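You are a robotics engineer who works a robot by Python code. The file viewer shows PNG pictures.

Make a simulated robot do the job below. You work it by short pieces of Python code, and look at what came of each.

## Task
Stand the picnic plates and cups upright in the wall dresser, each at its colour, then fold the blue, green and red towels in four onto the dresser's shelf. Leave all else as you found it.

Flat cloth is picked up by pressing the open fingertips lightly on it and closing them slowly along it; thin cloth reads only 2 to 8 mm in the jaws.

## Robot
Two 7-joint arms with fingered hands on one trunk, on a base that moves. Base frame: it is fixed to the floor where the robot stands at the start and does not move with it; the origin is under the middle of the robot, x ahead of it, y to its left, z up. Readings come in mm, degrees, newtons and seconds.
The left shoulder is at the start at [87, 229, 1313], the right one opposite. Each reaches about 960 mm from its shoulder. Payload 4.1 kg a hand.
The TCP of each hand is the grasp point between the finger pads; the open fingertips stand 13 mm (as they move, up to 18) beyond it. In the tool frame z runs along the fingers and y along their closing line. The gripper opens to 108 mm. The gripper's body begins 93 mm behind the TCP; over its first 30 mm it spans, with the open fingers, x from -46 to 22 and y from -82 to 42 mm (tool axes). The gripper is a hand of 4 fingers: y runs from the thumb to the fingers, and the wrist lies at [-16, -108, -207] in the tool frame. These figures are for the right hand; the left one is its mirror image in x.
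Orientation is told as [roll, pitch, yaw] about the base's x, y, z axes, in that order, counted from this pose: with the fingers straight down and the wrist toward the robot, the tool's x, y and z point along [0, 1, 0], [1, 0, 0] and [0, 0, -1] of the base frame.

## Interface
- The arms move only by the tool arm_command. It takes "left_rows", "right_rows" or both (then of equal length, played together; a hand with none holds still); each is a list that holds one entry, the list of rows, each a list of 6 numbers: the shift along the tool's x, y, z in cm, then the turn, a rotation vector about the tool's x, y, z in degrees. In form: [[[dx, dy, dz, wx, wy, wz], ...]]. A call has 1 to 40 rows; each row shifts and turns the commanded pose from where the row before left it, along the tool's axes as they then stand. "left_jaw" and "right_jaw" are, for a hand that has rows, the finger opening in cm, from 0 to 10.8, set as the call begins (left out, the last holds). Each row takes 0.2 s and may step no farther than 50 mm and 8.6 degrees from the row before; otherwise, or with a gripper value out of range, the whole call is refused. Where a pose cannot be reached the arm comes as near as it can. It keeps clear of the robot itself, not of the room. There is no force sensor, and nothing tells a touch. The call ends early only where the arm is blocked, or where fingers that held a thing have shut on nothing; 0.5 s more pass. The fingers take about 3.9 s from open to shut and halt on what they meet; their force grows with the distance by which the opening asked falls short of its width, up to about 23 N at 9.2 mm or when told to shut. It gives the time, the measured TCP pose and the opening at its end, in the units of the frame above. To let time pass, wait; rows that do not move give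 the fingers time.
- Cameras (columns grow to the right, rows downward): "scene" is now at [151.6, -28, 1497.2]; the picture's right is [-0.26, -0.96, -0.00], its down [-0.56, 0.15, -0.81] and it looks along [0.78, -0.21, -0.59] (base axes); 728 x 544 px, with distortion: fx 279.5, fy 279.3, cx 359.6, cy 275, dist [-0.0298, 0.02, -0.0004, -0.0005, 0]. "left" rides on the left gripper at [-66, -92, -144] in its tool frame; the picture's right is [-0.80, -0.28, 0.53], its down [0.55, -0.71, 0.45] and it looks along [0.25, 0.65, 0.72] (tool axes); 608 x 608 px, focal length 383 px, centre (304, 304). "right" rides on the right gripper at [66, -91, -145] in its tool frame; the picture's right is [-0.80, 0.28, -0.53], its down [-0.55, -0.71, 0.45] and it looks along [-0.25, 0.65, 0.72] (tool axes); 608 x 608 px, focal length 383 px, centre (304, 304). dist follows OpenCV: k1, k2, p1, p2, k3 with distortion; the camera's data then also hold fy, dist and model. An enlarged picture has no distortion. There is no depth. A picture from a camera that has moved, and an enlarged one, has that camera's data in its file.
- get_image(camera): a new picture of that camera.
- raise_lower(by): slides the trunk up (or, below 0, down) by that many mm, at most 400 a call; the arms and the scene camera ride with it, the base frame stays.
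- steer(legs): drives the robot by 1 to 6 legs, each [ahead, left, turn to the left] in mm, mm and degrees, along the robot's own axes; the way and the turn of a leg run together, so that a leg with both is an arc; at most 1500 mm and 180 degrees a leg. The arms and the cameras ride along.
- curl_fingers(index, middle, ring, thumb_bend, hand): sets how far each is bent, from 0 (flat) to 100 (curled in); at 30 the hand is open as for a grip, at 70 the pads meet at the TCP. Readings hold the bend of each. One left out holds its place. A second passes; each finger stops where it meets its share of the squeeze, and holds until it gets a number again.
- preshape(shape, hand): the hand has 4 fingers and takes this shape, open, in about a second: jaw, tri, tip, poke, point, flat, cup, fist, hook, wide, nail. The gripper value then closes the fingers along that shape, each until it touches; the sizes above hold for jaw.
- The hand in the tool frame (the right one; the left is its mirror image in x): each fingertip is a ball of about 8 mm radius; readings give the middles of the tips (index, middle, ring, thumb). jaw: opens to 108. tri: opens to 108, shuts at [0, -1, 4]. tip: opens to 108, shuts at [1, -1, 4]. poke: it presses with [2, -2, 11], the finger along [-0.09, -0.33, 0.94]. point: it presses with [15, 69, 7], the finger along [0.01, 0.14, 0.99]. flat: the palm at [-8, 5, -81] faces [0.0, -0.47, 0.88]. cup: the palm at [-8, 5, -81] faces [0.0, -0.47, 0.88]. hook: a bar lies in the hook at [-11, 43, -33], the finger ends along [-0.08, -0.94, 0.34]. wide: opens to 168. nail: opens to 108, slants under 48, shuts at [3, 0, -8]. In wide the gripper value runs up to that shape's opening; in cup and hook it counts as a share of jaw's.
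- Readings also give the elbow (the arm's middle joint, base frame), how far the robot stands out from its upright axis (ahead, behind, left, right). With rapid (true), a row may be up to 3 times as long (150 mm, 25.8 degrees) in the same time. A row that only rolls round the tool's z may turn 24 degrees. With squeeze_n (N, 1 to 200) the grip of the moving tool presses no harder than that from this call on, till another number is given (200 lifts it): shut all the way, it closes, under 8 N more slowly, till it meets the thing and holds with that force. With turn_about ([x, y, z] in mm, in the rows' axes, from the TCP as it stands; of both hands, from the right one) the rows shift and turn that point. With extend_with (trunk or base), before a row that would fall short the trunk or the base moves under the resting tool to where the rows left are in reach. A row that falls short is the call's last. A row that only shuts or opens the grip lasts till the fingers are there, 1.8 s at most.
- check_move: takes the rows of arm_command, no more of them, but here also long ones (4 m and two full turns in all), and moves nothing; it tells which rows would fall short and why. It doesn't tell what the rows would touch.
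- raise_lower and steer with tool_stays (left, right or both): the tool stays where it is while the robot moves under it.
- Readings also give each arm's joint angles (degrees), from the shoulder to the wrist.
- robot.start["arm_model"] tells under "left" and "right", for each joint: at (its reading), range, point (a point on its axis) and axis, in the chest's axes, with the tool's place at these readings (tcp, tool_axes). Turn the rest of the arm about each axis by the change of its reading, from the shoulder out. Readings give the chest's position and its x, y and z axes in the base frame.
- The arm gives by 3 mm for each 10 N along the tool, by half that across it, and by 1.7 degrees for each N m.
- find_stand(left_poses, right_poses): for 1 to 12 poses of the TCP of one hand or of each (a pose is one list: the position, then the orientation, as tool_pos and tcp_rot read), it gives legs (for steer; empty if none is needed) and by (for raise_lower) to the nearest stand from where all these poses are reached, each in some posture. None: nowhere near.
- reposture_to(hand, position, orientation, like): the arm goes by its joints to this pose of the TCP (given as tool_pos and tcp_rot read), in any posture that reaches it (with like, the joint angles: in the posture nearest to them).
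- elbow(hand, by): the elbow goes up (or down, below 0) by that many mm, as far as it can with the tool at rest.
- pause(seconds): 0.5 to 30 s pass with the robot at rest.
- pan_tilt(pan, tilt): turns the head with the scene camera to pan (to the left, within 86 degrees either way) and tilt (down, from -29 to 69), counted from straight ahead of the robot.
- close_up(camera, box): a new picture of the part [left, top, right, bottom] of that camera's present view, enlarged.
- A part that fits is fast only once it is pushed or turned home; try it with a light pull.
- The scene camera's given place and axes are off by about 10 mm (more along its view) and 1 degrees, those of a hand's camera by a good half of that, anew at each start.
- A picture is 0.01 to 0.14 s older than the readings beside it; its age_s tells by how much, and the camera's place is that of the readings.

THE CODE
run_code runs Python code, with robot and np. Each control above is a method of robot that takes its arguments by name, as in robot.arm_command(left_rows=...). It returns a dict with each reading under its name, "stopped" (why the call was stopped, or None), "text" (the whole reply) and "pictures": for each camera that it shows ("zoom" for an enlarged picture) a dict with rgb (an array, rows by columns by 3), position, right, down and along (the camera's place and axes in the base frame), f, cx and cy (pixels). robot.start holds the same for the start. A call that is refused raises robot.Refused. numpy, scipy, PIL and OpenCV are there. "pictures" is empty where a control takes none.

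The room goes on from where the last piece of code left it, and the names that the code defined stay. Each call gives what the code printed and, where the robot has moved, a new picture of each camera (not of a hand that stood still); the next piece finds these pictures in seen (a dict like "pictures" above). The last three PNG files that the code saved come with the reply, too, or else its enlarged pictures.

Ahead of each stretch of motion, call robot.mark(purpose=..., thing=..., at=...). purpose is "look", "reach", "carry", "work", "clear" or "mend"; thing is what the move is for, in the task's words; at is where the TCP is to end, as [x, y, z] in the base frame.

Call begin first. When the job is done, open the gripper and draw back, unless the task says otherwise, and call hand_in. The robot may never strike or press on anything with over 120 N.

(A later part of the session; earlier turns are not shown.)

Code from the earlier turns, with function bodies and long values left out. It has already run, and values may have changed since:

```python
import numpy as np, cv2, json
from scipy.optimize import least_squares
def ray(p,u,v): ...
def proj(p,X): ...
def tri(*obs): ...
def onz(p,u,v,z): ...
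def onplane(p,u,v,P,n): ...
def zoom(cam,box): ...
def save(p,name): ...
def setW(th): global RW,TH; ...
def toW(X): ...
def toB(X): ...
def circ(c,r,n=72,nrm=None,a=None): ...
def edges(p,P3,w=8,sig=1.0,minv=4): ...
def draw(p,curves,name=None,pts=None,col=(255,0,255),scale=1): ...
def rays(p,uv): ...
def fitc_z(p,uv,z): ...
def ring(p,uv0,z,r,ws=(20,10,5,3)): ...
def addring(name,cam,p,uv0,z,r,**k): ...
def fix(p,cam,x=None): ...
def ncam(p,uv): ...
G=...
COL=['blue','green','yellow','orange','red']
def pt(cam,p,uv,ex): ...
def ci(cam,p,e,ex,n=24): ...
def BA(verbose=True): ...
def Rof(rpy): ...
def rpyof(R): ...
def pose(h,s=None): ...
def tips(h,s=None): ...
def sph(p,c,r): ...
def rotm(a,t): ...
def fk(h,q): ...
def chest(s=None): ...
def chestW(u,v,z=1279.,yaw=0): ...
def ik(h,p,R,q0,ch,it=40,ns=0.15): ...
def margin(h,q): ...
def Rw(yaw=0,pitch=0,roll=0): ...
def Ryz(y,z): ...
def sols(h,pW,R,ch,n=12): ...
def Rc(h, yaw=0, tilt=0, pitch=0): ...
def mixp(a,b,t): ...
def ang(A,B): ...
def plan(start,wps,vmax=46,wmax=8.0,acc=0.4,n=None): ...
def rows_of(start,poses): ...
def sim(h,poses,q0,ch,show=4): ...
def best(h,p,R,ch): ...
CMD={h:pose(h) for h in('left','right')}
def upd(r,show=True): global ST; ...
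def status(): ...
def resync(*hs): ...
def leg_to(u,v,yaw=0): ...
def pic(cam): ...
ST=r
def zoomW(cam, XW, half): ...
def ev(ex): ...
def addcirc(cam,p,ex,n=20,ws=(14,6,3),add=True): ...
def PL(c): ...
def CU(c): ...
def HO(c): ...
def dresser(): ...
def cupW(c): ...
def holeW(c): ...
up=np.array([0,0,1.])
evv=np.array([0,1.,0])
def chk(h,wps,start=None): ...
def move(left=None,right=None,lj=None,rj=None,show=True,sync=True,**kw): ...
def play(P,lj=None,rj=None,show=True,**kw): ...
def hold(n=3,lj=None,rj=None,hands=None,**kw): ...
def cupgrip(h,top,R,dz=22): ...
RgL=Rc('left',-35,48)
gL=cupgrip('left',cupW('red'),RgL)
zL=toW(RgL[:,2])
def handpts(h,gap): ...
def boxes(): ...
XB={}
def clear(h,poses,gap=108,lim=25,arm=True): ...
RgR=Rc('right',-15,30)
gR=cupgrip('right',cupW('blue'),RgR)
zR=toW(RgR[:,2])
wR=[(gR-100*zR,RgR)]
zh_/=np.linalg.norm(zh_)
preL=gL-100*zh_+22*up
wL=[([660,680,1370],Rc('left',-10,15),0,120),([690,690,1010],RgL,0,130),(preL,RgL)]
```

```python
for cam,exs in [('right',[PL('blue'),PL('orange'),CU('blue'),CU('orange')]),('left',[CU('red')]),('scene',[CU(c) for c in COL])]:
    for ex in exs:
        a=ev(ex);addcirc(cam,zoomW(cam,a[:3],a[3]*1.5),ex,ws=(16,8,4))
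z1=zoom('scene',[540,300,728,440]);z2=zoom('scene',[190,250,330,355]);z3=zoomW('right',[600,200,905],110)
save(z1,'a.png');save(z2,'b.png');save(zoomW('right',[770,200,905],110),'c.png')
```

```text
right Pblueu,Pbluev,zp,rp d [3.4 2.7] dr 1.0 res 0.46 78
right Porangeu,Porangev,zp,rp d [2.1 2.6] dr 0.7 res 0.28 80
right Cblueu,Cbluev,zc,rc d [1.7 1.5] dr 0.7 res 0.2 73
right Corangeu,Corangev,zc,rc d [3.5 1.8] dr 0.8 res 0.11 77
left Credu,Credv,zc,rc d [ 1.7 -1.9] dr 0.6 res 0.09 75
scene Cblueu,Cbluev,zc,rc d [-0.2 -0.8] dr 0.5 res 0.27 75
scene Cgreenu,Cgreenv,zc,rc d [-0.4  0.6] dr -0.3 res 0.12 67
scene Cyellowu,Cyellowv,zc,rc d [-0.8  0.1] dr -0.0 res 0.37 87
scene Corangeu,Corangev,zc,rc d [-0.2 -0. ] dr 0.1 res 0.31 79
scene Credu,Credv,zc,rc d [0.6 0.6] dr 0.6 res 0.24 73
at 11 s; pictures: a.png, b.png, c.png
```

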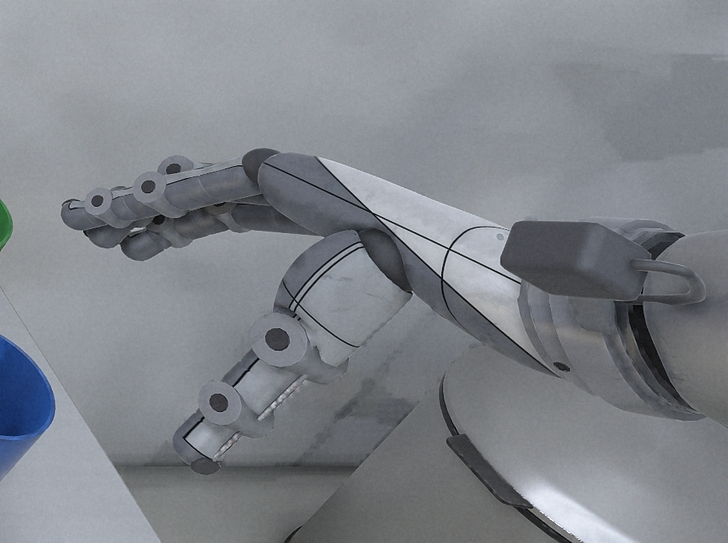

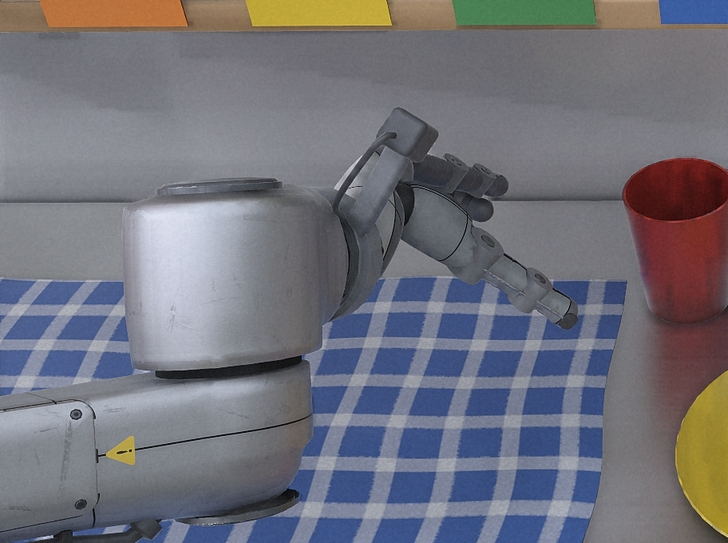

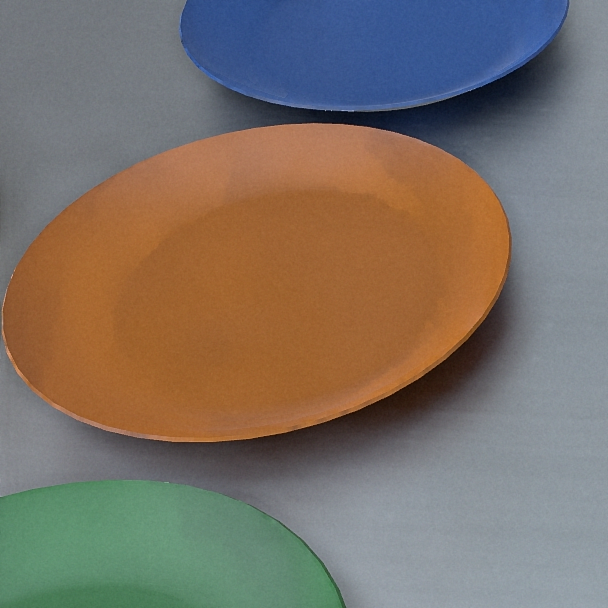

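```python
BA()
def armpts(h,q,ch):
    x,X,P,A=fk(h,q);c,C=ch;P=P@C.T+c;A=A@C.T;return P,A
P,A=armpts('left',ST['left_joint angles'],chest());print(toW(P[5]),np.round(toW(A[5]),2).tolist())
q=fix(pic('scene'),'scene')
cs=[sph(q,P[5],48),sph(q,P[5]+A[5]*70,42),sph(q,P[3],65),sph(q,P[4],50),P[3:6]]
for h in('left','right'):
    p,R=pose(h);cs+=[sph(q,p+R@a[:3],a[3]) for a in handpts(h,108)]
draw(q,cs,'a.png',scale=2);
P,A=armpts('right',ST['right_joint angles'],chest());print(toW(P[5]),np.round(toW(A[5]),2).tolist())
```

```text
scene [6.88, 3.04, -9.86, 0.22, -0.57, 0.11] [0.48, 0.49, 0.4, 0.02, 0.03, 0.02]
left [-4.14, -4.39, 3.64, -0.39, -0.28, 0.21] [0.46, 0.47, 0.59, 0.03, 0.04, 0.03]
right [0.48, 2.51, -3.62, 0.54, -0.47, 0.02] [0.38, 0.47, 0.54, 0.03, 0.03, 0.03]
th=-19.0(0.0), zt=898.7(0.9), zp=918.6(0.5), rp=84.8(0.1), zc=989.1(0.5), rc=33.6(0.1), zh=1247.9(0.5), rh=32.3(0.1), uh=814.7(0.4), vh=458.8(0.6), pitch=88.1(0.1), zs=1220.2(0.6), zd=1305.0(0.5), ud0=894.9(0.4), ud1=1034.2(0.5), wd=19.1(0.1), wi=11.5(0.2), zch=1295.2(0.7), ub=1060.0(0.7), us=766.0(0.6), vs0=406.5(0.8), vs1=1294.1(2.0), ur1=862.3(0.5), vr0=410.8(0.6), ut0=466.8(0.5), ut1=1063.9(1.3), vt0=-58.5(0.6), vt1=1241.4(2.4), zb=1419.4(0.7), zst=1237.5(0.8), ust=908.6(0.9), Pblueu=958.0(0.4), Pbluev=222.6(0.7), Porangeu=778.5(0.3), Porangev=210.8(0.6), Pyellowu=805.4(0.4), Pyellowv=426.5(0.6), Predu=602.7(0.4), Predv=402.5(0.5), Pgreenu=593.3(0.3), Pgreenv=212.3(0.5), Credu=952.5(0.5), Credv=521.9(0.8), Corangeu=964.9(0.5), Corangev=33.9(0.7), Cyellowu=778.9(0.4), Cyellowv=33.3(0.6), Cgreenu=677.6(0.4), Cgreenv=7.8(0.6), Cblueu=562.7(0.3), Cbluev=48.0(0.5), b1u=509.0(0.7), b1v=561.1(0.9), b2u=970.9(1.8), b2v=568.2(1.6)
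pt scene ud0,vh-wd,zd [ 1.6 -2.1 -0. ]
pt right ut1,vt0,zt [ 0.1 -3.2  0. ]
[ 706.8  680.  1121.1] [-0.54, -0.05, -0.84]
[ 409.7  -82.2 1228.4] [-0.33, 0.94, -0.02]
at 11 s; pictures: a.png
```

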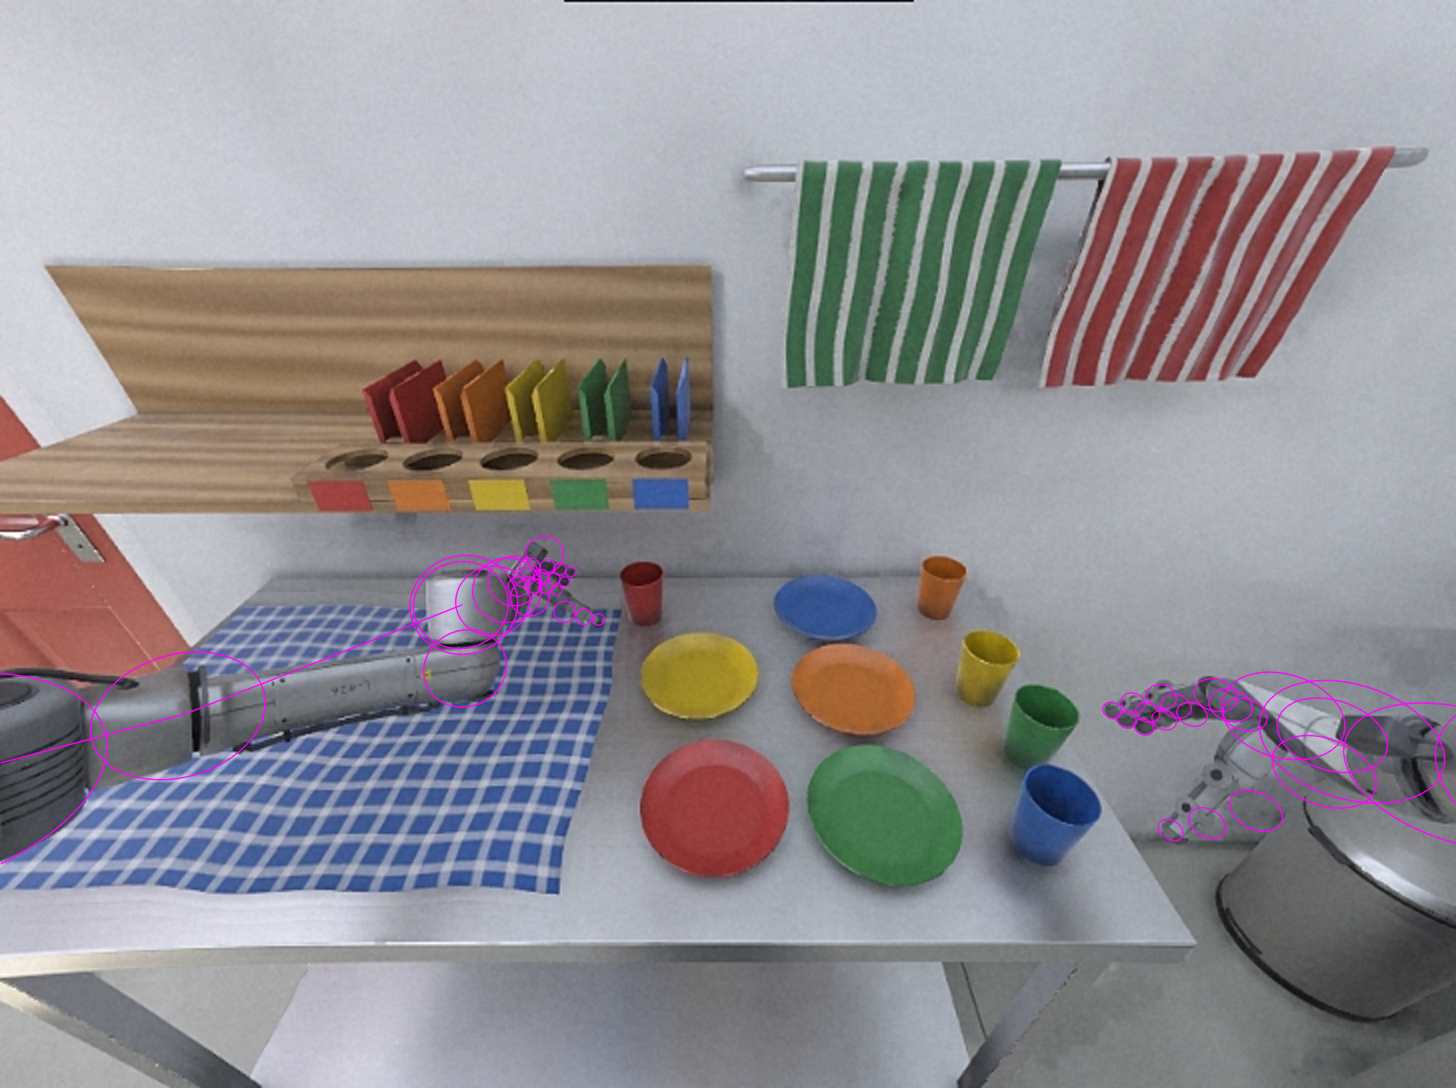

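```python
q1=fix(z1,'scene');p,R=pose('right')
for n,uv,x in [('thb',(365,270),0),('thm',(278,339),5),('thi',(218,403),3),('tht',(197,450),-7),('mcp',(262,168),10),('pip',(149,187),18),('dip',(97,201),16),('tip',(76,212),9)]:
    print(n,R.T@(onplane(q1,*uv,p+R[:,0]*x,R[:,0])-p))
gL=cupgrip('left',cupW('red'),RgL);gR=cupgrip('right',cupW('blue'),RgR)
robot.mark(purpose='reach',thing='red cup and blue cup',at=toB(gL).tolist())
move(left=[(gL,RgL,30)],right=[(gR,RgR,30)],lj=88,rj=88,show=False)
r=hold(1,lj=50,rj=50,squeeze_n=8)
print(r['left_fingertips'],r['right_fingertips'],r['left_bend'],r['right_bend'])
```

```text
thb [  0.  -23.5 -92.2]
thm [  5.  -40.3 -52.5]
thi [  3.  -54.6 -18.7]
tht [ -7.  -62.8   2.2]
mcp [ 10.   33.6 -83. ]
pip [ 18.   46.2 -38.8]
dip [ 16.   55.9 -12.1]
tip [ 9.  63.4  3.6]
rows 1
t 14.1 base [ 76.8 399.8] -0.0 chest z 1278.9 out [920.0, 290.0, 470.0, 680.0]
  left [950.6 523.4 971.7] err [-1.2  0.4  0.8] 0.3 gap 60.5 q [63, 40, -80, 73, 15, -35, 142] elb [ 496.  795. 1171.]
  right [563.   48.7 972. ] err [0.3 0.7 0.9] 0.2 gap 60.1 q [78, 99, -108, 127, -154, 21, -63] elb [ 251. -201. 1381.]
[[-8.2, 39.6, 4.7], [10.4, 38.1, 4.4], [26.9, 33.2, 0.0], [4.1, -38.4, 2.9]] [[8.9, 38.0, 3.8], [-10.3, 38.3, 3.6], [-26.6, 31.7, 0.5], [-4.2, -38.4, 3.2]] [47.0, 47.0, 52.0, 48.0] [48.0, 47.0, 52.0, 48.0]
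at 14 s; pictures: scene, right, left
```

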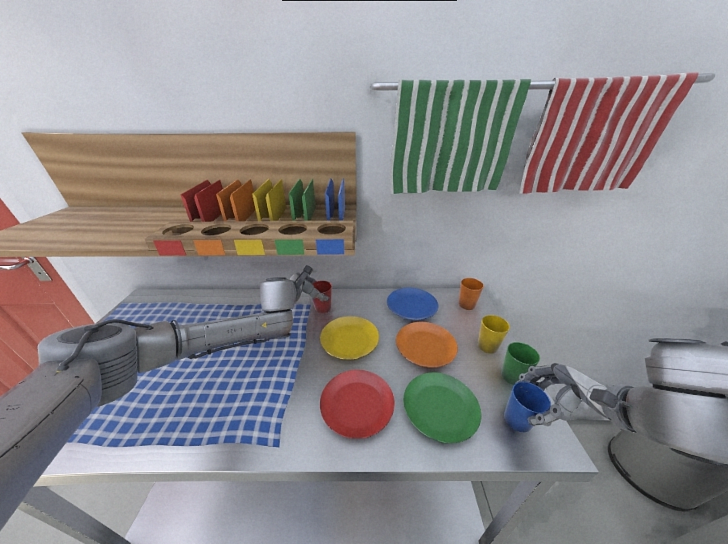

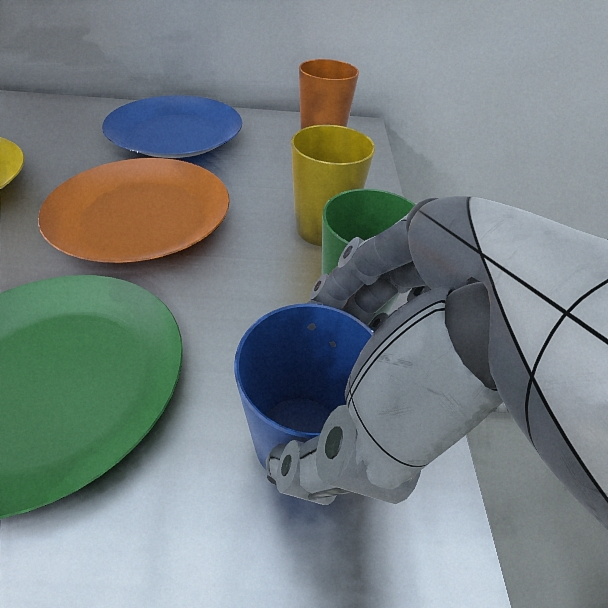

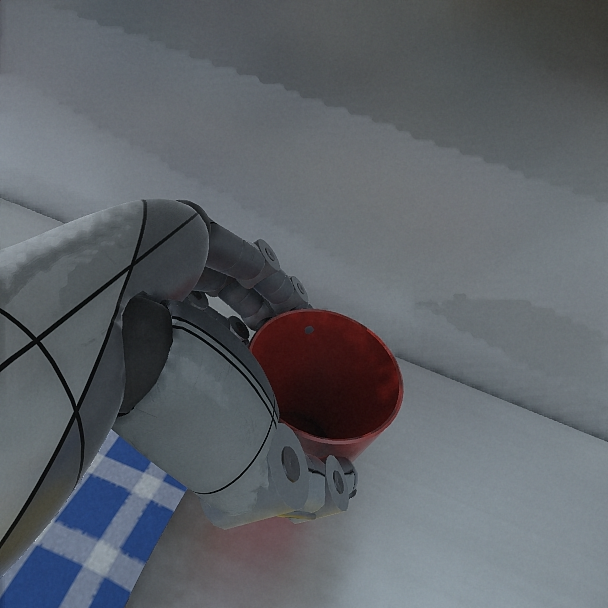

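```python
def handpts(h,gap):
    y=gap/2+8;P=[]
    for x,z in((9,4),(-10,4),(-28,0)):
        a=np.array([x*.9,33,-83]);b=np.array([x,y,z]);k=14-gap*.12
        P+=[[*b,8],[*(a*.2+b*.8+[0,k*.6,0]),9.5],[*(a*.5+b*.5+[0,k,0]),11],[*a,13]]
    P+=[[-4,-y,3,8],[0,-(y*.8+8),-19,11],[3,-(y*.45+16),-52,14],[0,-24,-88,22],[-12,5,-108,30],[-14,-35,-130,38],[-16,-76,-162,42],[-16,-108,-207,55],[66,-91,-145,22]]
    P=np.array(P,float)
    if h=='left': P[:,0]*=-1
    return P
def bodypts(h,p,R,q,ch,gap):
    H=handpts(h,gap);X=toW(p+H[:,:3]@R.T);P,A=armpts(h,q,ch);s=1 if h=='left' else -1
    w=P[5]+s*70*A[5];t=np.linspace(0,1,4)[:,None];t2=np.linspace(0,1,4)[:,None]
    return np.r_[X,toW(w+(P[4]-w)*t),toW(P[3]+(P[1]-P[3])*t2)],np.r_[H[:,3],[45]*4,[68]*4]
def clear(h,poses,gap=108,lim=25,extra=None,q0=None,ch=None):
    out={};q=np.array(ST[h+'_joint angles'] if q0 is None else q0);ch=ch or chest();mm=99;me=0;L=[]
    for i,(p,R) in enumerate(poses):
        q,e,P=ik(h,p,R,q,ch,8,.04);mm=min(mm,margin(h,q));me=max(me,e)
        X,rr=bodypts(h,p,R,q,ch,gap)
        if extra is not None: X=np.r_[X,toW(p+extra[:,:3]@R.T)];rr=np.r_[rr,extra[:,3]]
        L.append((X,rr))
        for n,(lo,hi) in boxes().items():
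            d=np.linalg.norm(np.maximum(np.maximum(np.array(lo)-X,X-hi),0),axis=1)-rr
            if d.min()<min(lim,out.get(n,(1e9,))[0]): out[n]=(round(float(d.min())),'row',i,'part',int(d.argmin()))
    print(h,'rows',len(poses),'near:',out,'margin',round(mm),'ikerr',round(me),'qend',q.round());return L
def cupextra(h,R,dz=22):
    d=R.T@up;o=np.array([-2. if h=='right' else 2.,0,3.5])
    pts=[np.r_[o+d*(dz-s)+x,2] for s,r_ in((0,33),(45,30),(88,26)) for x in circ([0,0,0],r_-1,10,nrm=d)]
    return np.array(pts)
def fit3(views,c0,n0,r,ws=(14,7,3),rfree=False,npts=120):
    c=np.array(c0,float);n=np.array(n0,float)/np.linalg.norm(n0)
    for w in ws:
        E=[edges(q,circ(c,r,npts,nrm=n),w) for q in views];D=[ncam(q,e)@np.stack([q['right'],q['down'],q['along']]) for q,e in zip(views,E)]
        e1=np.cross(n,[.3,.5,.8]);e1/=np.linalg.norm(e1);e2=np.cross(n,e1)
        def f(x):
            cc=x[:3];nn=n+x[3]/100*e1+x[4]/100*e2;nn/=np.linalg.norm(nn);C=circ(cc,r,240,nrm=nn);out=[]
            for q,d in zip(views,D):
                V=C-q['position'];L=np.linalg.norm(V,axis=1);V/=L[:,None];i=(d@V.T).argmax(1);T=V[(i+1)%240]-V[i-1];m=np.cross(T,V[i]);m/=np.linalg.norm(m,axis=1)[:,None]
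                out.append((d*m).sum(1)*L[i])
            return np.concatenate(out+[(cc-c0)/40,x[3:5]/100])
        s=least_squares(f,np.r_[c,0,0],loss='cauchy',f_scale=.4 if w==ws[-1] else .8,diff_step=None);c=s.x[:3];n=n+s.x[3]/100*e1+s.x[4]/100*e2;n/=np.linalg.norm(n)
    rs=abs(s.fun[:-5]);return c,n,(round(float(np.median(rs)),2),int((rs<.5).sum()),len(rs)),E
def cupin(h,name=None):
    p,R=pose(h);c0=p+R@np.array([-2. if h=='right' else 2.,0,3.5])+22*up
    vs=[fix(zoomW(c,toW(c0),55),c) for c in(h,'scene')]
    c,n,info,E=fit3(vs,c0,up,G['rc'])
    if name: save(np.concatenate([draw(q,[circ(c,G['rc'],nrm=n,a=np.linspace(0,2*np.pi,60))])[:540] for q in vs],1),name)
    b=c-n*90;print(h,'cup top off',toW(c-c0),'bottom off',toW(b-(c0-90*up)),info);return toW(c),toW(b)
RpL=Rc('left',-35,48);RpR=Rc('right',5,30)
pL=cupgrip('left',holeW('red'),RpL);pR=cupgrip('right',holeW('blue'),RpR)
wL=[(gL+22*up,RgL,0,15),([690,700,1010],RgL,0,110),([680,811,1355],RpL,0,80),(pL+48*up,RpL)]
wR=[(gR+130*up,RgR,0,80),([670,330,1360],RpR,0,100),(pR+48*up,RpR)]
clear('left',plan(CMD['left'],wL),60,extra=cupextra('left',RgL));clear('right',plan(CMD['right'],wR),60,extra=cupextra('right',RgR));
```

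```text
left rows 19 near: {'table': (12, 'row', 0, 'part', 49), 'cuprail': (21, 'row', 18, 'part', 49)} margin 12 ikerr 0 qend [ 62.  85. -40. 102.  75. -54.  91.]
right rows 18 near: {'table': (11, 'row', 0, 'part', 49), 'cuprail': (21, 'row', 17, 'part', 49)} margin 16 ikerr 0 qend [ 107.   42.  -81.   63.  -76.   54. -128.]
at 14 s; pictures: none, as the robot has not moved
```

```python
robot.mark(purpose='carry',thing='red cup and blue cup',at=toB(pL).tolist())
move(left=wL,right=wR)
aL=cupin('left','a.png');aR=cupin('right','b.png')
print(aL,holeW('red'));print(aR,holeW('blue'))
```

```text
rows 19
t 19.1 base [ 76.8 399.8] -0.0 chest z 1279.2 out [810.0, 290.0, 660.0, 400.0]
  left [ 812.6  812.5 1341.4] err [-1.3  0.4  0.9] 0.2 gap 59.7 q [78, 91, -62, 104, 78, -46, 94] elb [ 304.  981. 1389.]
  right [ 813.2  459.5 1342.5] err [-1.5  0.8  1.8] 0.2 gap 59.3 q [114, 43, -94, 66, -65, 46, -129] elb [ 495.   77. 1489.]
left cup top off [ 0.3 -0.2 -1.1] bottom off [ 0.5 -2.1 -1. ] (0.17, 158, 192)
right cup top off [-0.9 -3.8 -0.2] bottom off [-2.6  0.5 -0. ] (0.16, 154, 178)
(array([ 813.6,  811.3, 1358.5]), array([ 813.8,  809.4, 1268.5])) [ 814.7  811.1 1310.6]
(array([ 812.3,  455.7, 1360.3]), array([ 810.6,  460.1, 1270.4])) [ 814.7  458.8 1310.6]
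at 19 s; pictures: scene, right, left, a.png, b.png
```

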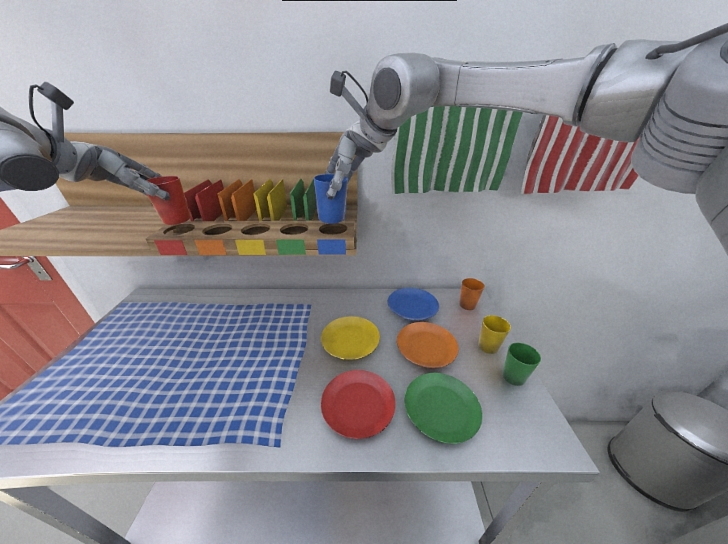

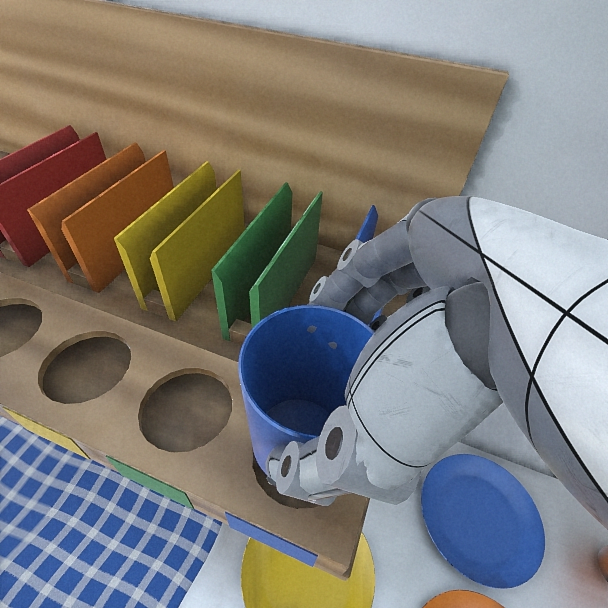

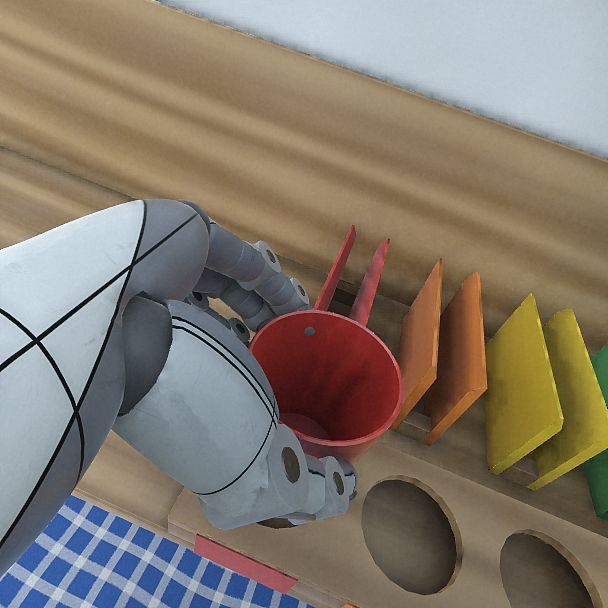

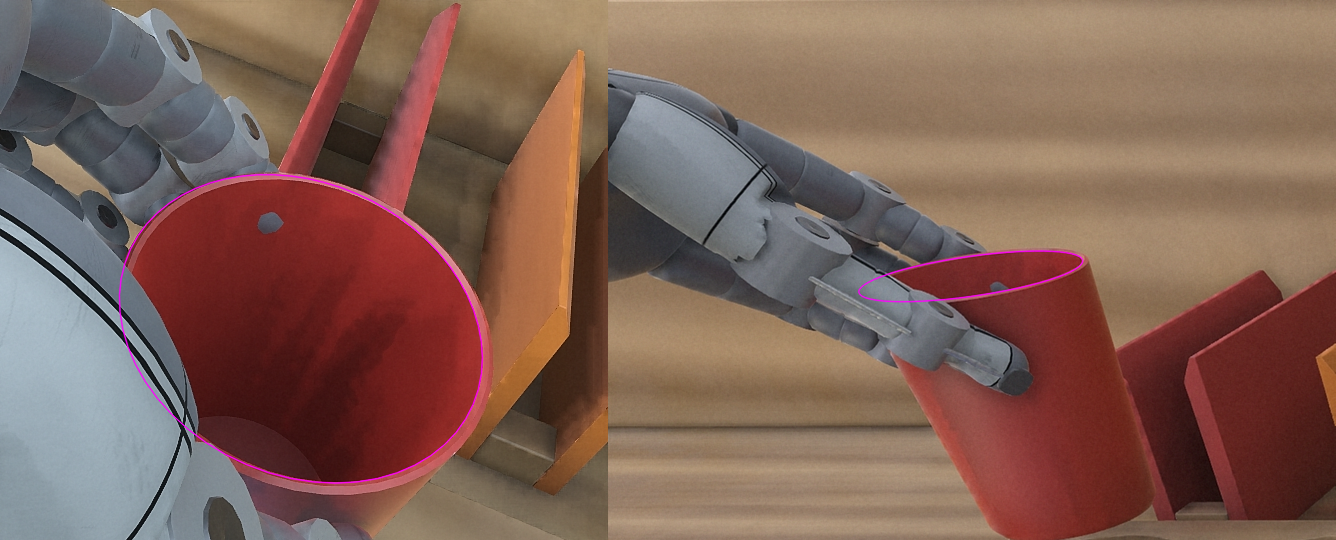

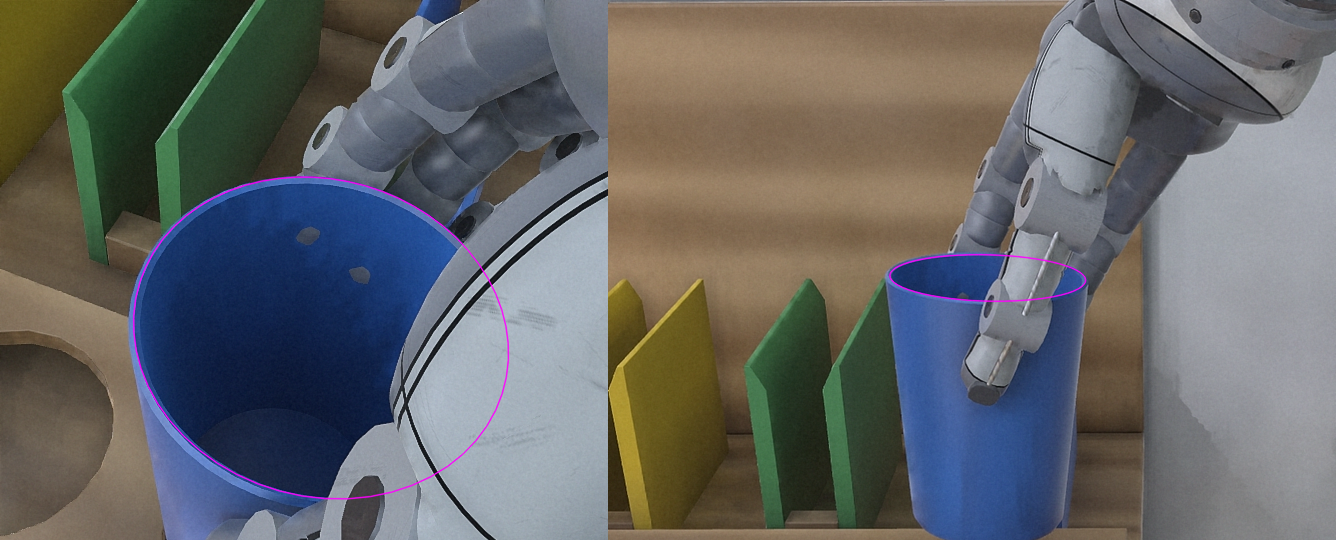

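```python
for cam,exs in [('right',[HO('green'),HO('yellow'),PL('blue')]),('left',[HO('orange')])]:
    for ex in exs:
        a=ev(ex);addcirc(cam,zoomW(cam,a[:3],a[3]*1.5),ex,ws=(16,8,4))
def cupdown(h,a,c):
    top,bot=a;d=holeW(c)-(bot*.7+top*.3);d[2]=G['zs']-bot[2]
    p=toW(CMD[h][0]);return [(p+d*[1,1,.3],None,20,8),(p+d,None,12)]
move(left=cupdown('left',aL,'red'),right=cupdown('right',aR,'blue'),show=False)
robot.mark(purpose='clear',thing='red cup and blue cup',at=CMD['left'][0].tolist())
r=hold(1,lj=84,rj=84)
```

```text
right uh,vh+1*pitch,zh,rh d [-1.2 -1.2] dr -0.1 res 0.12 87
right uh,vh+2*pitch,zh,rh d [-1.2 -1.7] dr -0.1 res 0.11 87
right Pblueu,Pbluev,zp,rp d [-0.8  1. ] dr -0.3 res 0.07 88
left uh,vh+3*pitch,zh,rh d [-0.3 -0.5] dr 0.0 res 0.1 88
rows 1
t 22.0 base [ 76.8 399.8] -0.0 chest z 1279.2 out [820.0, 290.0, 670.0, 410.0]
  left [ 813.5  814.  1293.2] err [-1.4  0.7  1. ] 0.1 gap 84.6 q [72, 91, -63, 106, 72, -40, 98] elb [ 300.  986. 1374.]
  right [ 816.4  459.8 1292.1] err [-1.8  1.1  1.6] 0.2 gap 85.4 q [111, 43, -96, 69, -68, 42, -127] elb [ 503.   72. 1470.]
at 22 s; pictures: scene, right, left, 129_zoom.png, 131_zoom.png, 133_zoom.png
```

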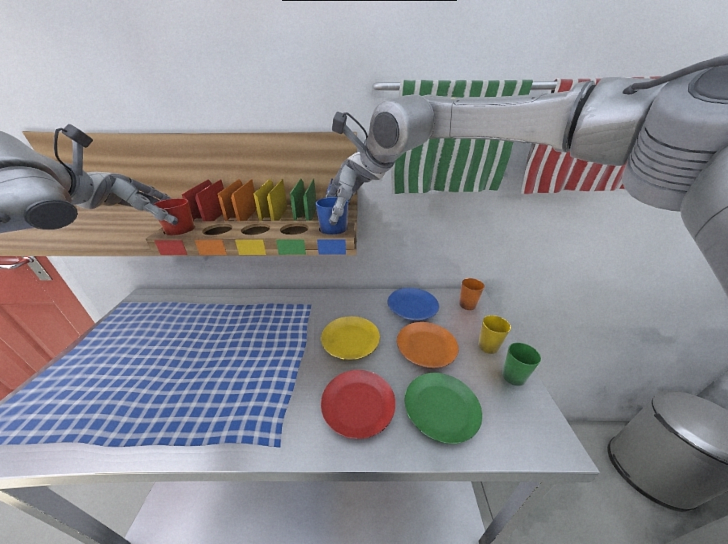

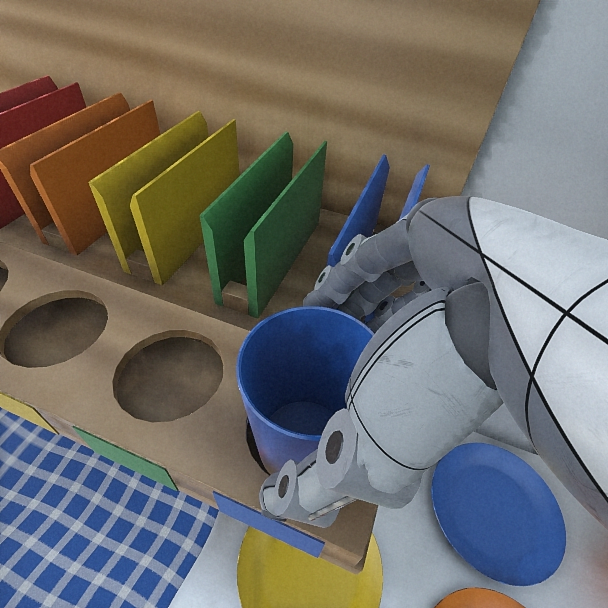

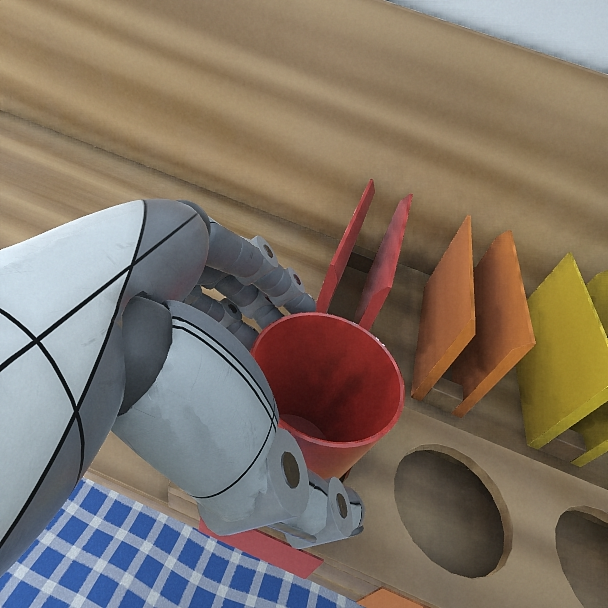

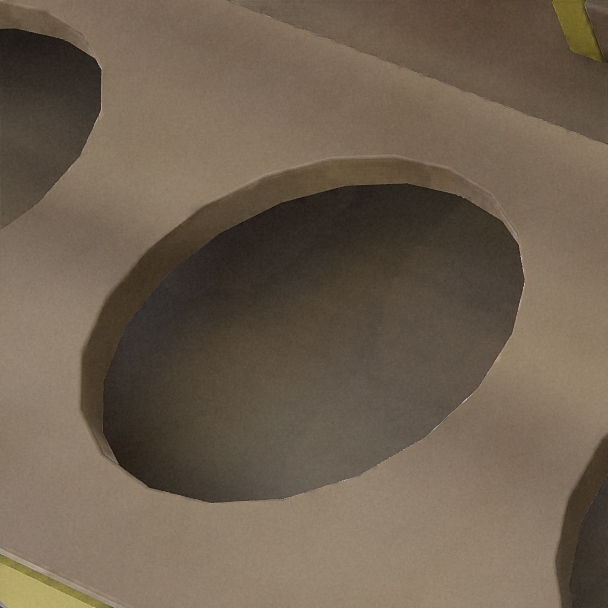

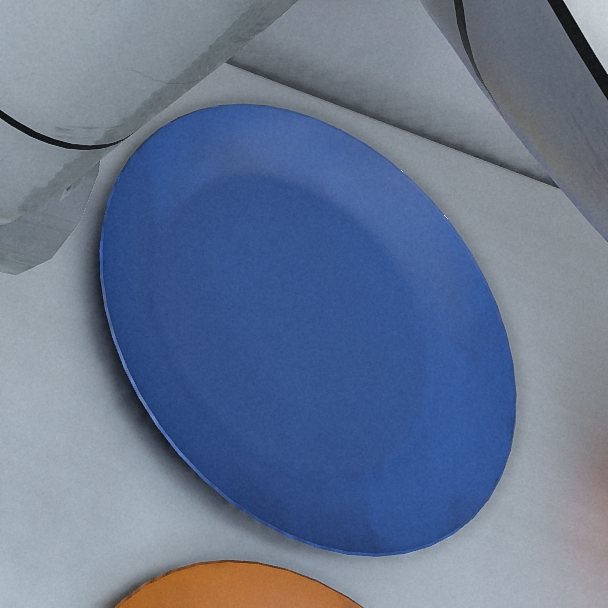

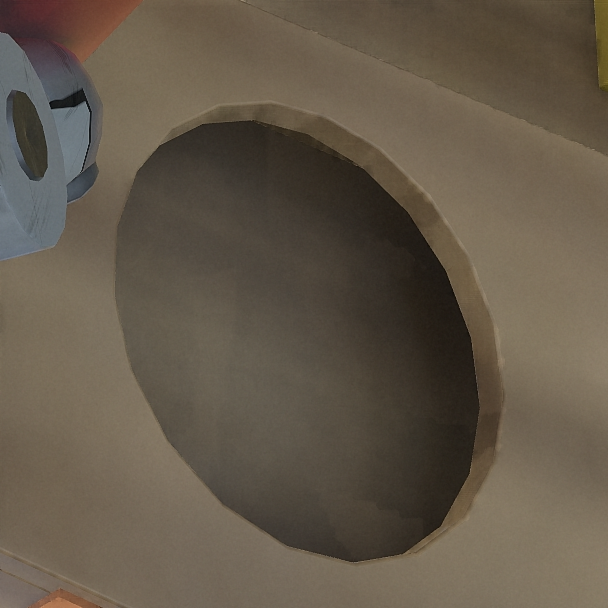

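```python
_hp=handpts
def handpts(h,gap):
    P=_hp(h,gap);P[-1]=[-72 if h=='left' else 72,-103,-158,30];return P
SL=np.radians(30)
def Rplate(a,n,sl=SL):
    a=np.array(a,float);n=np.array(n,float);return Ryz(a*np.sin(sl)+n*np.cos(sl),a*np.cos(sl)-n*np.sin(sl))
def dirv(deg): return np.array([np.cos(np.radians(deg)),np.sin(np.radians(deg)),0])
def slotC(c): return np.array([(G['ud0']+G['ud1'])/2,G['vh']+COL.index(c)*G['pitch'],G['zs']+G['rp']])
ch=chest()
for y in(0,-20,-35,-50):
    a=dirv(y);p=np.array([505,480,909])-70*a
    print('pinch',y)
    for q,P in sols('left',p,Rplate(a,up),ch,14): print('   ',q.round(),'elb',P[3].round(),'wr',P[5].round(),'m',round(margin('left',q)))
for c in('red','yellow','blue'):
    a=np.array([np.cos(.75),0,-np.sin(.75)]);p=slotC(c)-70*a
    print(c,best('left',p,Rplate(a,evv),ch),'|||',best('left',p+100*up,Rplate(a,evv),ch))
```

```text
pinch 0
    [ -11.   30.  -68.  113. -100.  -69.  102.] elb [ 87. 807. 938.] wr [202. 496. 919.] m 31
    [-41.   9. -45. 134.  68.  27. -90.] elb [-96. 657. 978.] wr [202. 496. 919.] m 10
    [-54. -10. -40. 125.   6.  17. -36.] elb [-119.  516. 1025.] wr [202. 496. 919.] m 12
    [-50.  -4. -41. 130.  33.  16. -60.] elb [-121.  559. 1010.] wr [202. 496. 919.] m 14
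    [-20.  28. -62. 136.  84.  58. -99.] elb [ 24. 789. 946.] wr [202. 496. 919.] m 8
pinch -20
    [-43.   9. -33. 126. -11.  13.  -0.] elb [-100.  655.  982.] wr [226. 599. 919.] m 18
    [  -3.   49.  -71.  117. -100.  -58.  119.] elb [ 143.  909. 1003.] wr [225. 599. 919.] m 27
    [-41.  16. -35. 135.  39.   7. -48.] elb [-94. 703. 983.] wr [226. 599. 919.] m 9
    [ -44.    9.  -20.  138.  100.  -11. -101.] elb [-105.  666.  986.] wr [226. 599. 919.] m 6
pinch -35
    [-25.  43. -40. 137.  71.  15. -58.] elb [  14.  882. 1010.] wr [266. 667. 919.] m 7
    [-37.  19. -13. 137. 101. -22. -88.] elb [-66. 739. 972.] wr [266. 667. 919.] m 7
    [-33.  27. -33. 125.  -9.  14.  13.] elb [-45. 783. 977.] wr [266. 667. 919.] m 19
    [-35.  19. -26. 119. -36.  22.  38.] elb [-57. 738. 967.] wr [266. 667. 919.] m 25
    [-31.  32. -36. 130.  18.  11. -12.] elb [-34. 812. 985.] wr [266. 667. 919.] m 14
pinch -50
    [-23.  40. -33. 118. -15.  24.  32.] elb [ 26. 865. 991.] wr [322. 723. 919.] m 26
    [-29.  20.  -3. 132. 107. -42. -82.] elb [-18. 757. 951.] wr [322. 723. 919.] m 12
    [  32.   67.  -96.  111. -113.  -56.  157.] elb [ 301.  969. 1140.] wr [322. 723. 919.] m 15
    [-27.  25. -18. 112. -48.  37.  61.] elb [ -3. 785. 955.] wr [322. 723. 919.] m 32
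    [  -6.   60.  -40.  117. -153.  -28. -169.] elb [ 142.  962. 1068.] wr [322. 723. 919.] m 3
    [-12.  57. -50. 130.  46.  23. -23.] elb [ 103.  949. 1053.] wr [323. 723. 919.] m 14
red [ 96.  71. -77.  59. -95.  61. -76.] m54 | [ 78.  66. -47.  82.  61. -77. 124.] m38 ||| [106.  66. -78.  45. -91.  69. -85.] m43 | [ 87.  59. -39.  68.  58. -87. 113.] m28
yellow [108.  60. -89.  67. -99.  63. -52.] m52 | [ 77.  46. -37.  87.  44. -94. 134.] m21 ||| [112.  56. -80.  55. -98.  73. -63.] m42 | [ 99.   1.  45.  59. -39. -96.  77.] m19
blue [ 113.   41.  -89.   61. -102.   69.  -39.] m46 | [  84.   25.  -39.   79.   32. -101.  140.] m14 ||| [119.  38. -86.  47. -96.  75. -51.] m40 | [101.  -8.  32.  52. -36. -96.  97.] m15
at 22 s; pictures: none, as the robot has not moved
```

```python
def tz(R): return toW(R[:,2])
def cur(h): return toW(CMD[h][0])
aP=dirv(-30);Rpin=Rplate(aP,up);CP=np.array([505.,480,909]);pin=CP-70*aP
Rmid=mixp((pin,CMD['left'][1]),(pin,Rpin),.6)[1]
wL=[(cur('left')-70*tz(RpL)+15*up,None,0,50),([620,850,1300],None,0,100),([520,720,1080],Rmid)]
L=plan(CMD['left'],wL);clear('left',L,84);lg=sim('left',L,ST['left_joint angles'],chest(),3)
a=np.array([np.cos(.75),0,-np.sin(.75)]);Rs=Rplate(a,evv)
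w2=[(pin-60*aP+35*up,Rpin,0,20),(pin,Rpin,0,0),(pin+100*up,Rpin),([620,640,1300],mixp((pin,Rpin),(pin,Rs),.7)[1],0,150),(slotC('yellow')-70*a+[-60,0,150],Rs),(slotC('yellow')-70*a,Rs)]
_=sim('left',plan(L[-1],w2),lg[-1][0],chestW(77,400,1379),2)
```

```text
left rows 14 near: {'cuprail': (23, 'row', 0, 'part', 8)} margin 1 ikerr 88 qend [  80.  105. -140.  134.  -79.  -57.  171.]
0 [ 811.  819. 1300.] [ 72.  91. -62. 105.  74. -41.  97.] e 0 m 39 elb [ 303.  989. 1372.] wr [ 628.  891. 1427.]
3 [ 733.  854. 1337.] [ 70. 105. -58. 113.  85. -40.  91.] e 0 m 31 elb [ 219. 1001. 1405.] wr [ 549.  927. 1463.]
6 [ 622.  834. 1277.] [ 62. 124. -71. 134.  54. -17. 115.] e 0 m 10 elb [ 102.  983. 1445.] wr [ 433.  907. 1395.]
9 [ 564.  777. 1177.] [ 115.  129. -145.  136.  -34.  -17.  157.] e 0 m 2 elb [  71. 1002. 1344.] wr [ 361.  857. 1262.]
12 [ 524.  725. 1088.] [  84.  107. -142.  134.  -79.  -54.  171.] e 56 m 1 elb [ 191. 1009. 1384.] wr [ 316.  819. 1143.]
13 [ 520.  720. 1080.] [  75.  105. -135.  134.  -79.  -57.  171.] e 44 m 1 elb [ 203. 1011. 1376.] wr [ 312.  816. 1131.]
0 [ 514.  712. 1074.] [  59.   86. -131.  121.  -79.  -74.  171.] e 34 m 1 elb [ 290.  999. 1394.] wr [ 307.  809. 1123.]
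2 [ 478.  662. 1035.] [  42.   77. -119.  119.  -85.  -79.  162.] e 0 m 10 elb [ 290.  992. 1314.] wr [ 272.  768. 1070.]
4 [432. 599. 986.] [  28.   65. -110.  113.  -93.  -81.  146.] e 0 m 26 elb [ 276.  967. 1222.] wr [ 231.  718. 1007.]
6 [406. 537. 935.] [  21.   54. -104.  103. -100.  -78.  137.] e 0 m 35 elb [ 259.  926. 1148.] wr [212. 668. 945.]
8 [444. 515. 948.] [ 21.  53. -97. 105. -98. -71. 135.] e 0 m 37 elb [ 265.  920. 1144.] wr [250. 646. 958.]
10 [ 462.  527. 1036.] [ 19.  60. -90. 121. -90. -68. 131.] e 0 m 23 elb [ 249.  951. 1177.] wr [ 260.  645. 1047.]
12 [ 498.  553. 1098.] [ 16.  63. -80. 132. -75. -67. 131.] e 0 m 12 elb [ 233.  965. 1192.] wr [ 283.  645. 1119.]
14 [ 534.  579. 1157.] [ 14.  64. -68. 142. -56. -70. 128.] e 0 m 2 elb [ 230.  967. 1195.] wr [ 312.  645. 1194.]
16 [ 572.  604. 1218.] [ 17.  61. -54. 143. -31. -79. 124.] e 93 m 1 elb [ 251.  959. 1191.] wr [ 377.  654. 1249.]
18 [ 621.  624. 1284.] [ 26.  53. -34. 143.  -2. -95. 120.] e 108 m 1 elb [ 318.  922. 1180.] wr [ 446.  659. 1348.]
20 [ 682.  636. 1351.] [  41.   45.  -22.  141.   18. -109.  121.] e 0 m 3 elb [ 407.  871. 1207.] wr [ 474.  651. 1457.]
22 [ 749.  637. 1413.] [  55.   42.  -19.  125.   27. -113.  124.] e 0 m 2 elb [ 467.  833. 1263.] wr [ 551.  648. 1536.]
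24 [ 819.  636. 1472.] [  68.   39.  -19.  105.   32. -113.  125.] e 0 m 2 elb [ 507.  795. 1331.] wr [ 631.  645. 1611.]
26 [ 882.  635. 1432.] [  69.   36.  -22.   93.   31. -104.  126.] e 0 m 11 elb [ 514.  778. 1326.] wr [ 700.  645. 1579.]
28 [ 909.  635. 1363.] [ 63.  34. -24.  89.  27. -96. 126.] e 0 m 19 elb [ 505.  775. 1287.] wr [ 727.  645. 1511.]
29 [ 913.  635. 1353.] [ 63.  34. -24.  89.  26. -95. 126.] e 0 m 20 elb [ 504.  773. 1281.] wr [ 732.  645. 1500.]
at 22 s; pictures: none, as the robot has not moved
```

```python
def cuptrip(c,yaw,tilt,leftw=None,ypl=5):
    global RgR,gR
    RgR=Rc('right',yaw,tilt);gR=cupgrip('right',cupW(c),RgR);p=cur('right');z0=tz(CMD['right'][1])
    w=[(p-50*z0+20*up,None,0,40),([690,min(p[1]-130,330),1350],None,0,120),(gR-100*tz(RgR)+25*up,RgR,0,70),(gR,RgR,22)]
    return w
wL=[(cur('left')-70*tz(RpL)+15*up,None,0,50),([625,875,1270],None)]
wR=cuptrip('green',-25,32)
clear('left',plan(CMD['left'],wL),84);clear('right',plan(CMD['right'],wR),86)
robot.mark(purpose='reach',thing='green cup',at=toB(gR).tolist())
move(left=wL,right=wR,sync=False)
```

```text
left rows 8 near: {'cuprail': (24, 'row', 0, 'part', 8)} margin 15 ikerr 0 qend [ 61. 124. -68. 129.  79. -19.  96.]
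right rows 21 near: {'div0': (16, 'row', 0, 'part', 8)} margin 33 ikerr 0 qend [  61.   90.  -85.  104. -127.   19.  -85.]
rows 21
t 27.4 base [ 76.8 399.8] -0.0 chest z 1279.2 out [660.0, 290.0, 660.0, 670.0]
  left [ 623.9  875.6 1270.3] err [-1.1  0.6  0.3] 0.2 gap 85.0 q [63, 124, -69, 129, 82, -19, 93] elb [  99.  978. 1448.]
  right [676.7   8.9 972.6] err [-0.8  1.2  1.5] 0.1 gap 85.4 q [73, 90, -99, 106, -135, 18, -74] elb [ 304. -190. 1355.]
at 27 s; pictures: scene, right, left
```

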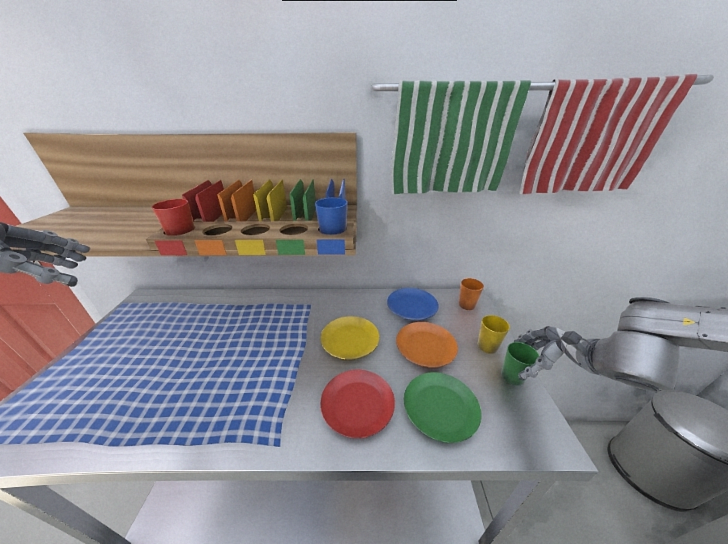

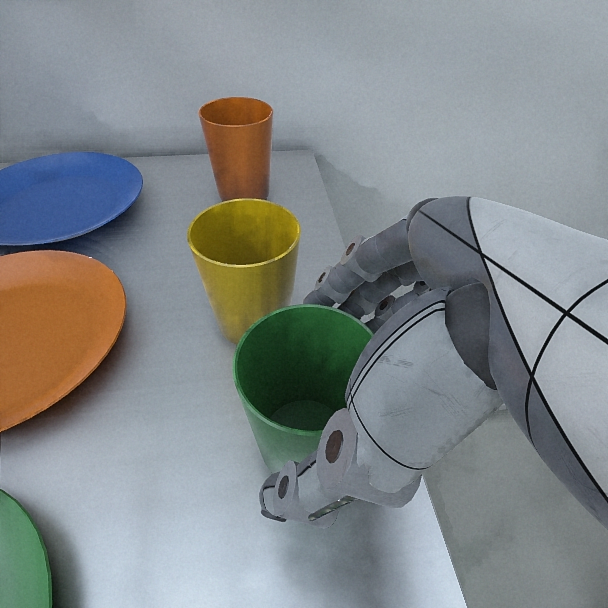

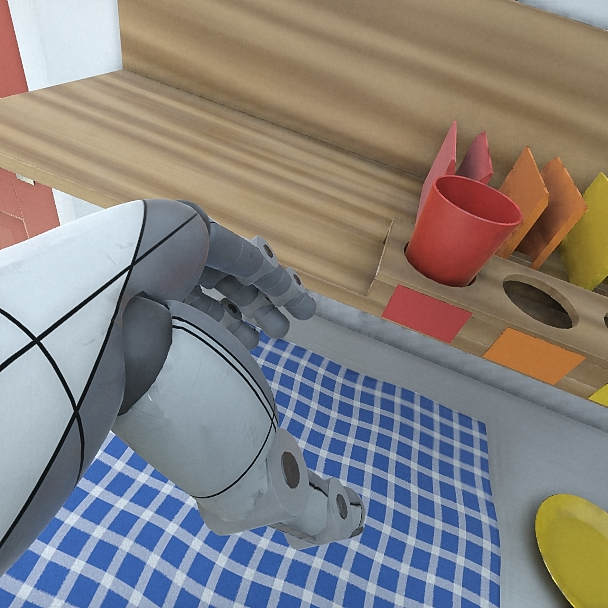

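```python
def addcup(c):
    h=holeW(c);XB['cup'+c]=(h-[34,34,62],h+[34,34,0])
addcup('red');addcup('blue')
def cupcarry(c,tilt,ypl=5):
    global pR
    Rp=Rc('right',ypl,tilt);pR=cupgrip('right',holeW(c),Rp);v=pR[1]
    return [(gR+140*up,RgR,0,80),([670,min(v-130,420),1350],Rp,0,120),([720,v-10,1350],Rp,0,50),(pR+48*up,Rp)]
wR=cupcarry('green',32)
clear('right',plan(CMD['right'],wR),60,extra=cupextra('right',RgR))
hold(1,rj=50,squeeze_n=8,show=False);print(ST['right_finger_gap'])
assert 55<ST['right_finger_gap']<66
robot.mark(purpose='carry',thing='green cup',at=toB(pR).tolist())
move(right=wR)
aR=cupin('right','b.png');print(aR,holeW('green'))
```

```text
right rows 20 near: {'table': (12, 'row', 0, 'part', 49), 'cupblue': (22, 'row', 16, 'part', 8), 'cuprail': (21, 'row', 19, 'part', 49)} margin 31 ikerr 0 qend [ 108.   30.  -77.   54.  -79.   54. -124.]
60.1
rows 20
t 34.2 base [ 76.8 399.8] -0.0 chest z 1279.6 out [810.0, 290.0, 660.0, 330.0]
  left [ 624.   876.8 1270. ] err [-1.   1.8  0. ] 0.2 gap 85.0 q [65, 124, -71, 130, 81, -20, 93] elb [  97.  979. 1446.]
  right [ 812.5  548.4 1343.1] err [-2.2  1.8  2.4] 0.2 gap 59.3 q [113, 32, -87, 57, -71, 50, -124] elb [ 516.  147. 1470.]
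right cup top off [-1.6 -2.3 -1.1] bottom off [-2.7 -1.1 -1.1] (0.18, 147, 166)
(array([ 810.8,  546.2, 1360. ]), array([ 809.7,  547.5, 1270. ])) [ 814.7  546.8 1310.6]
at 34 s; pictures: scene, right, b.png
```

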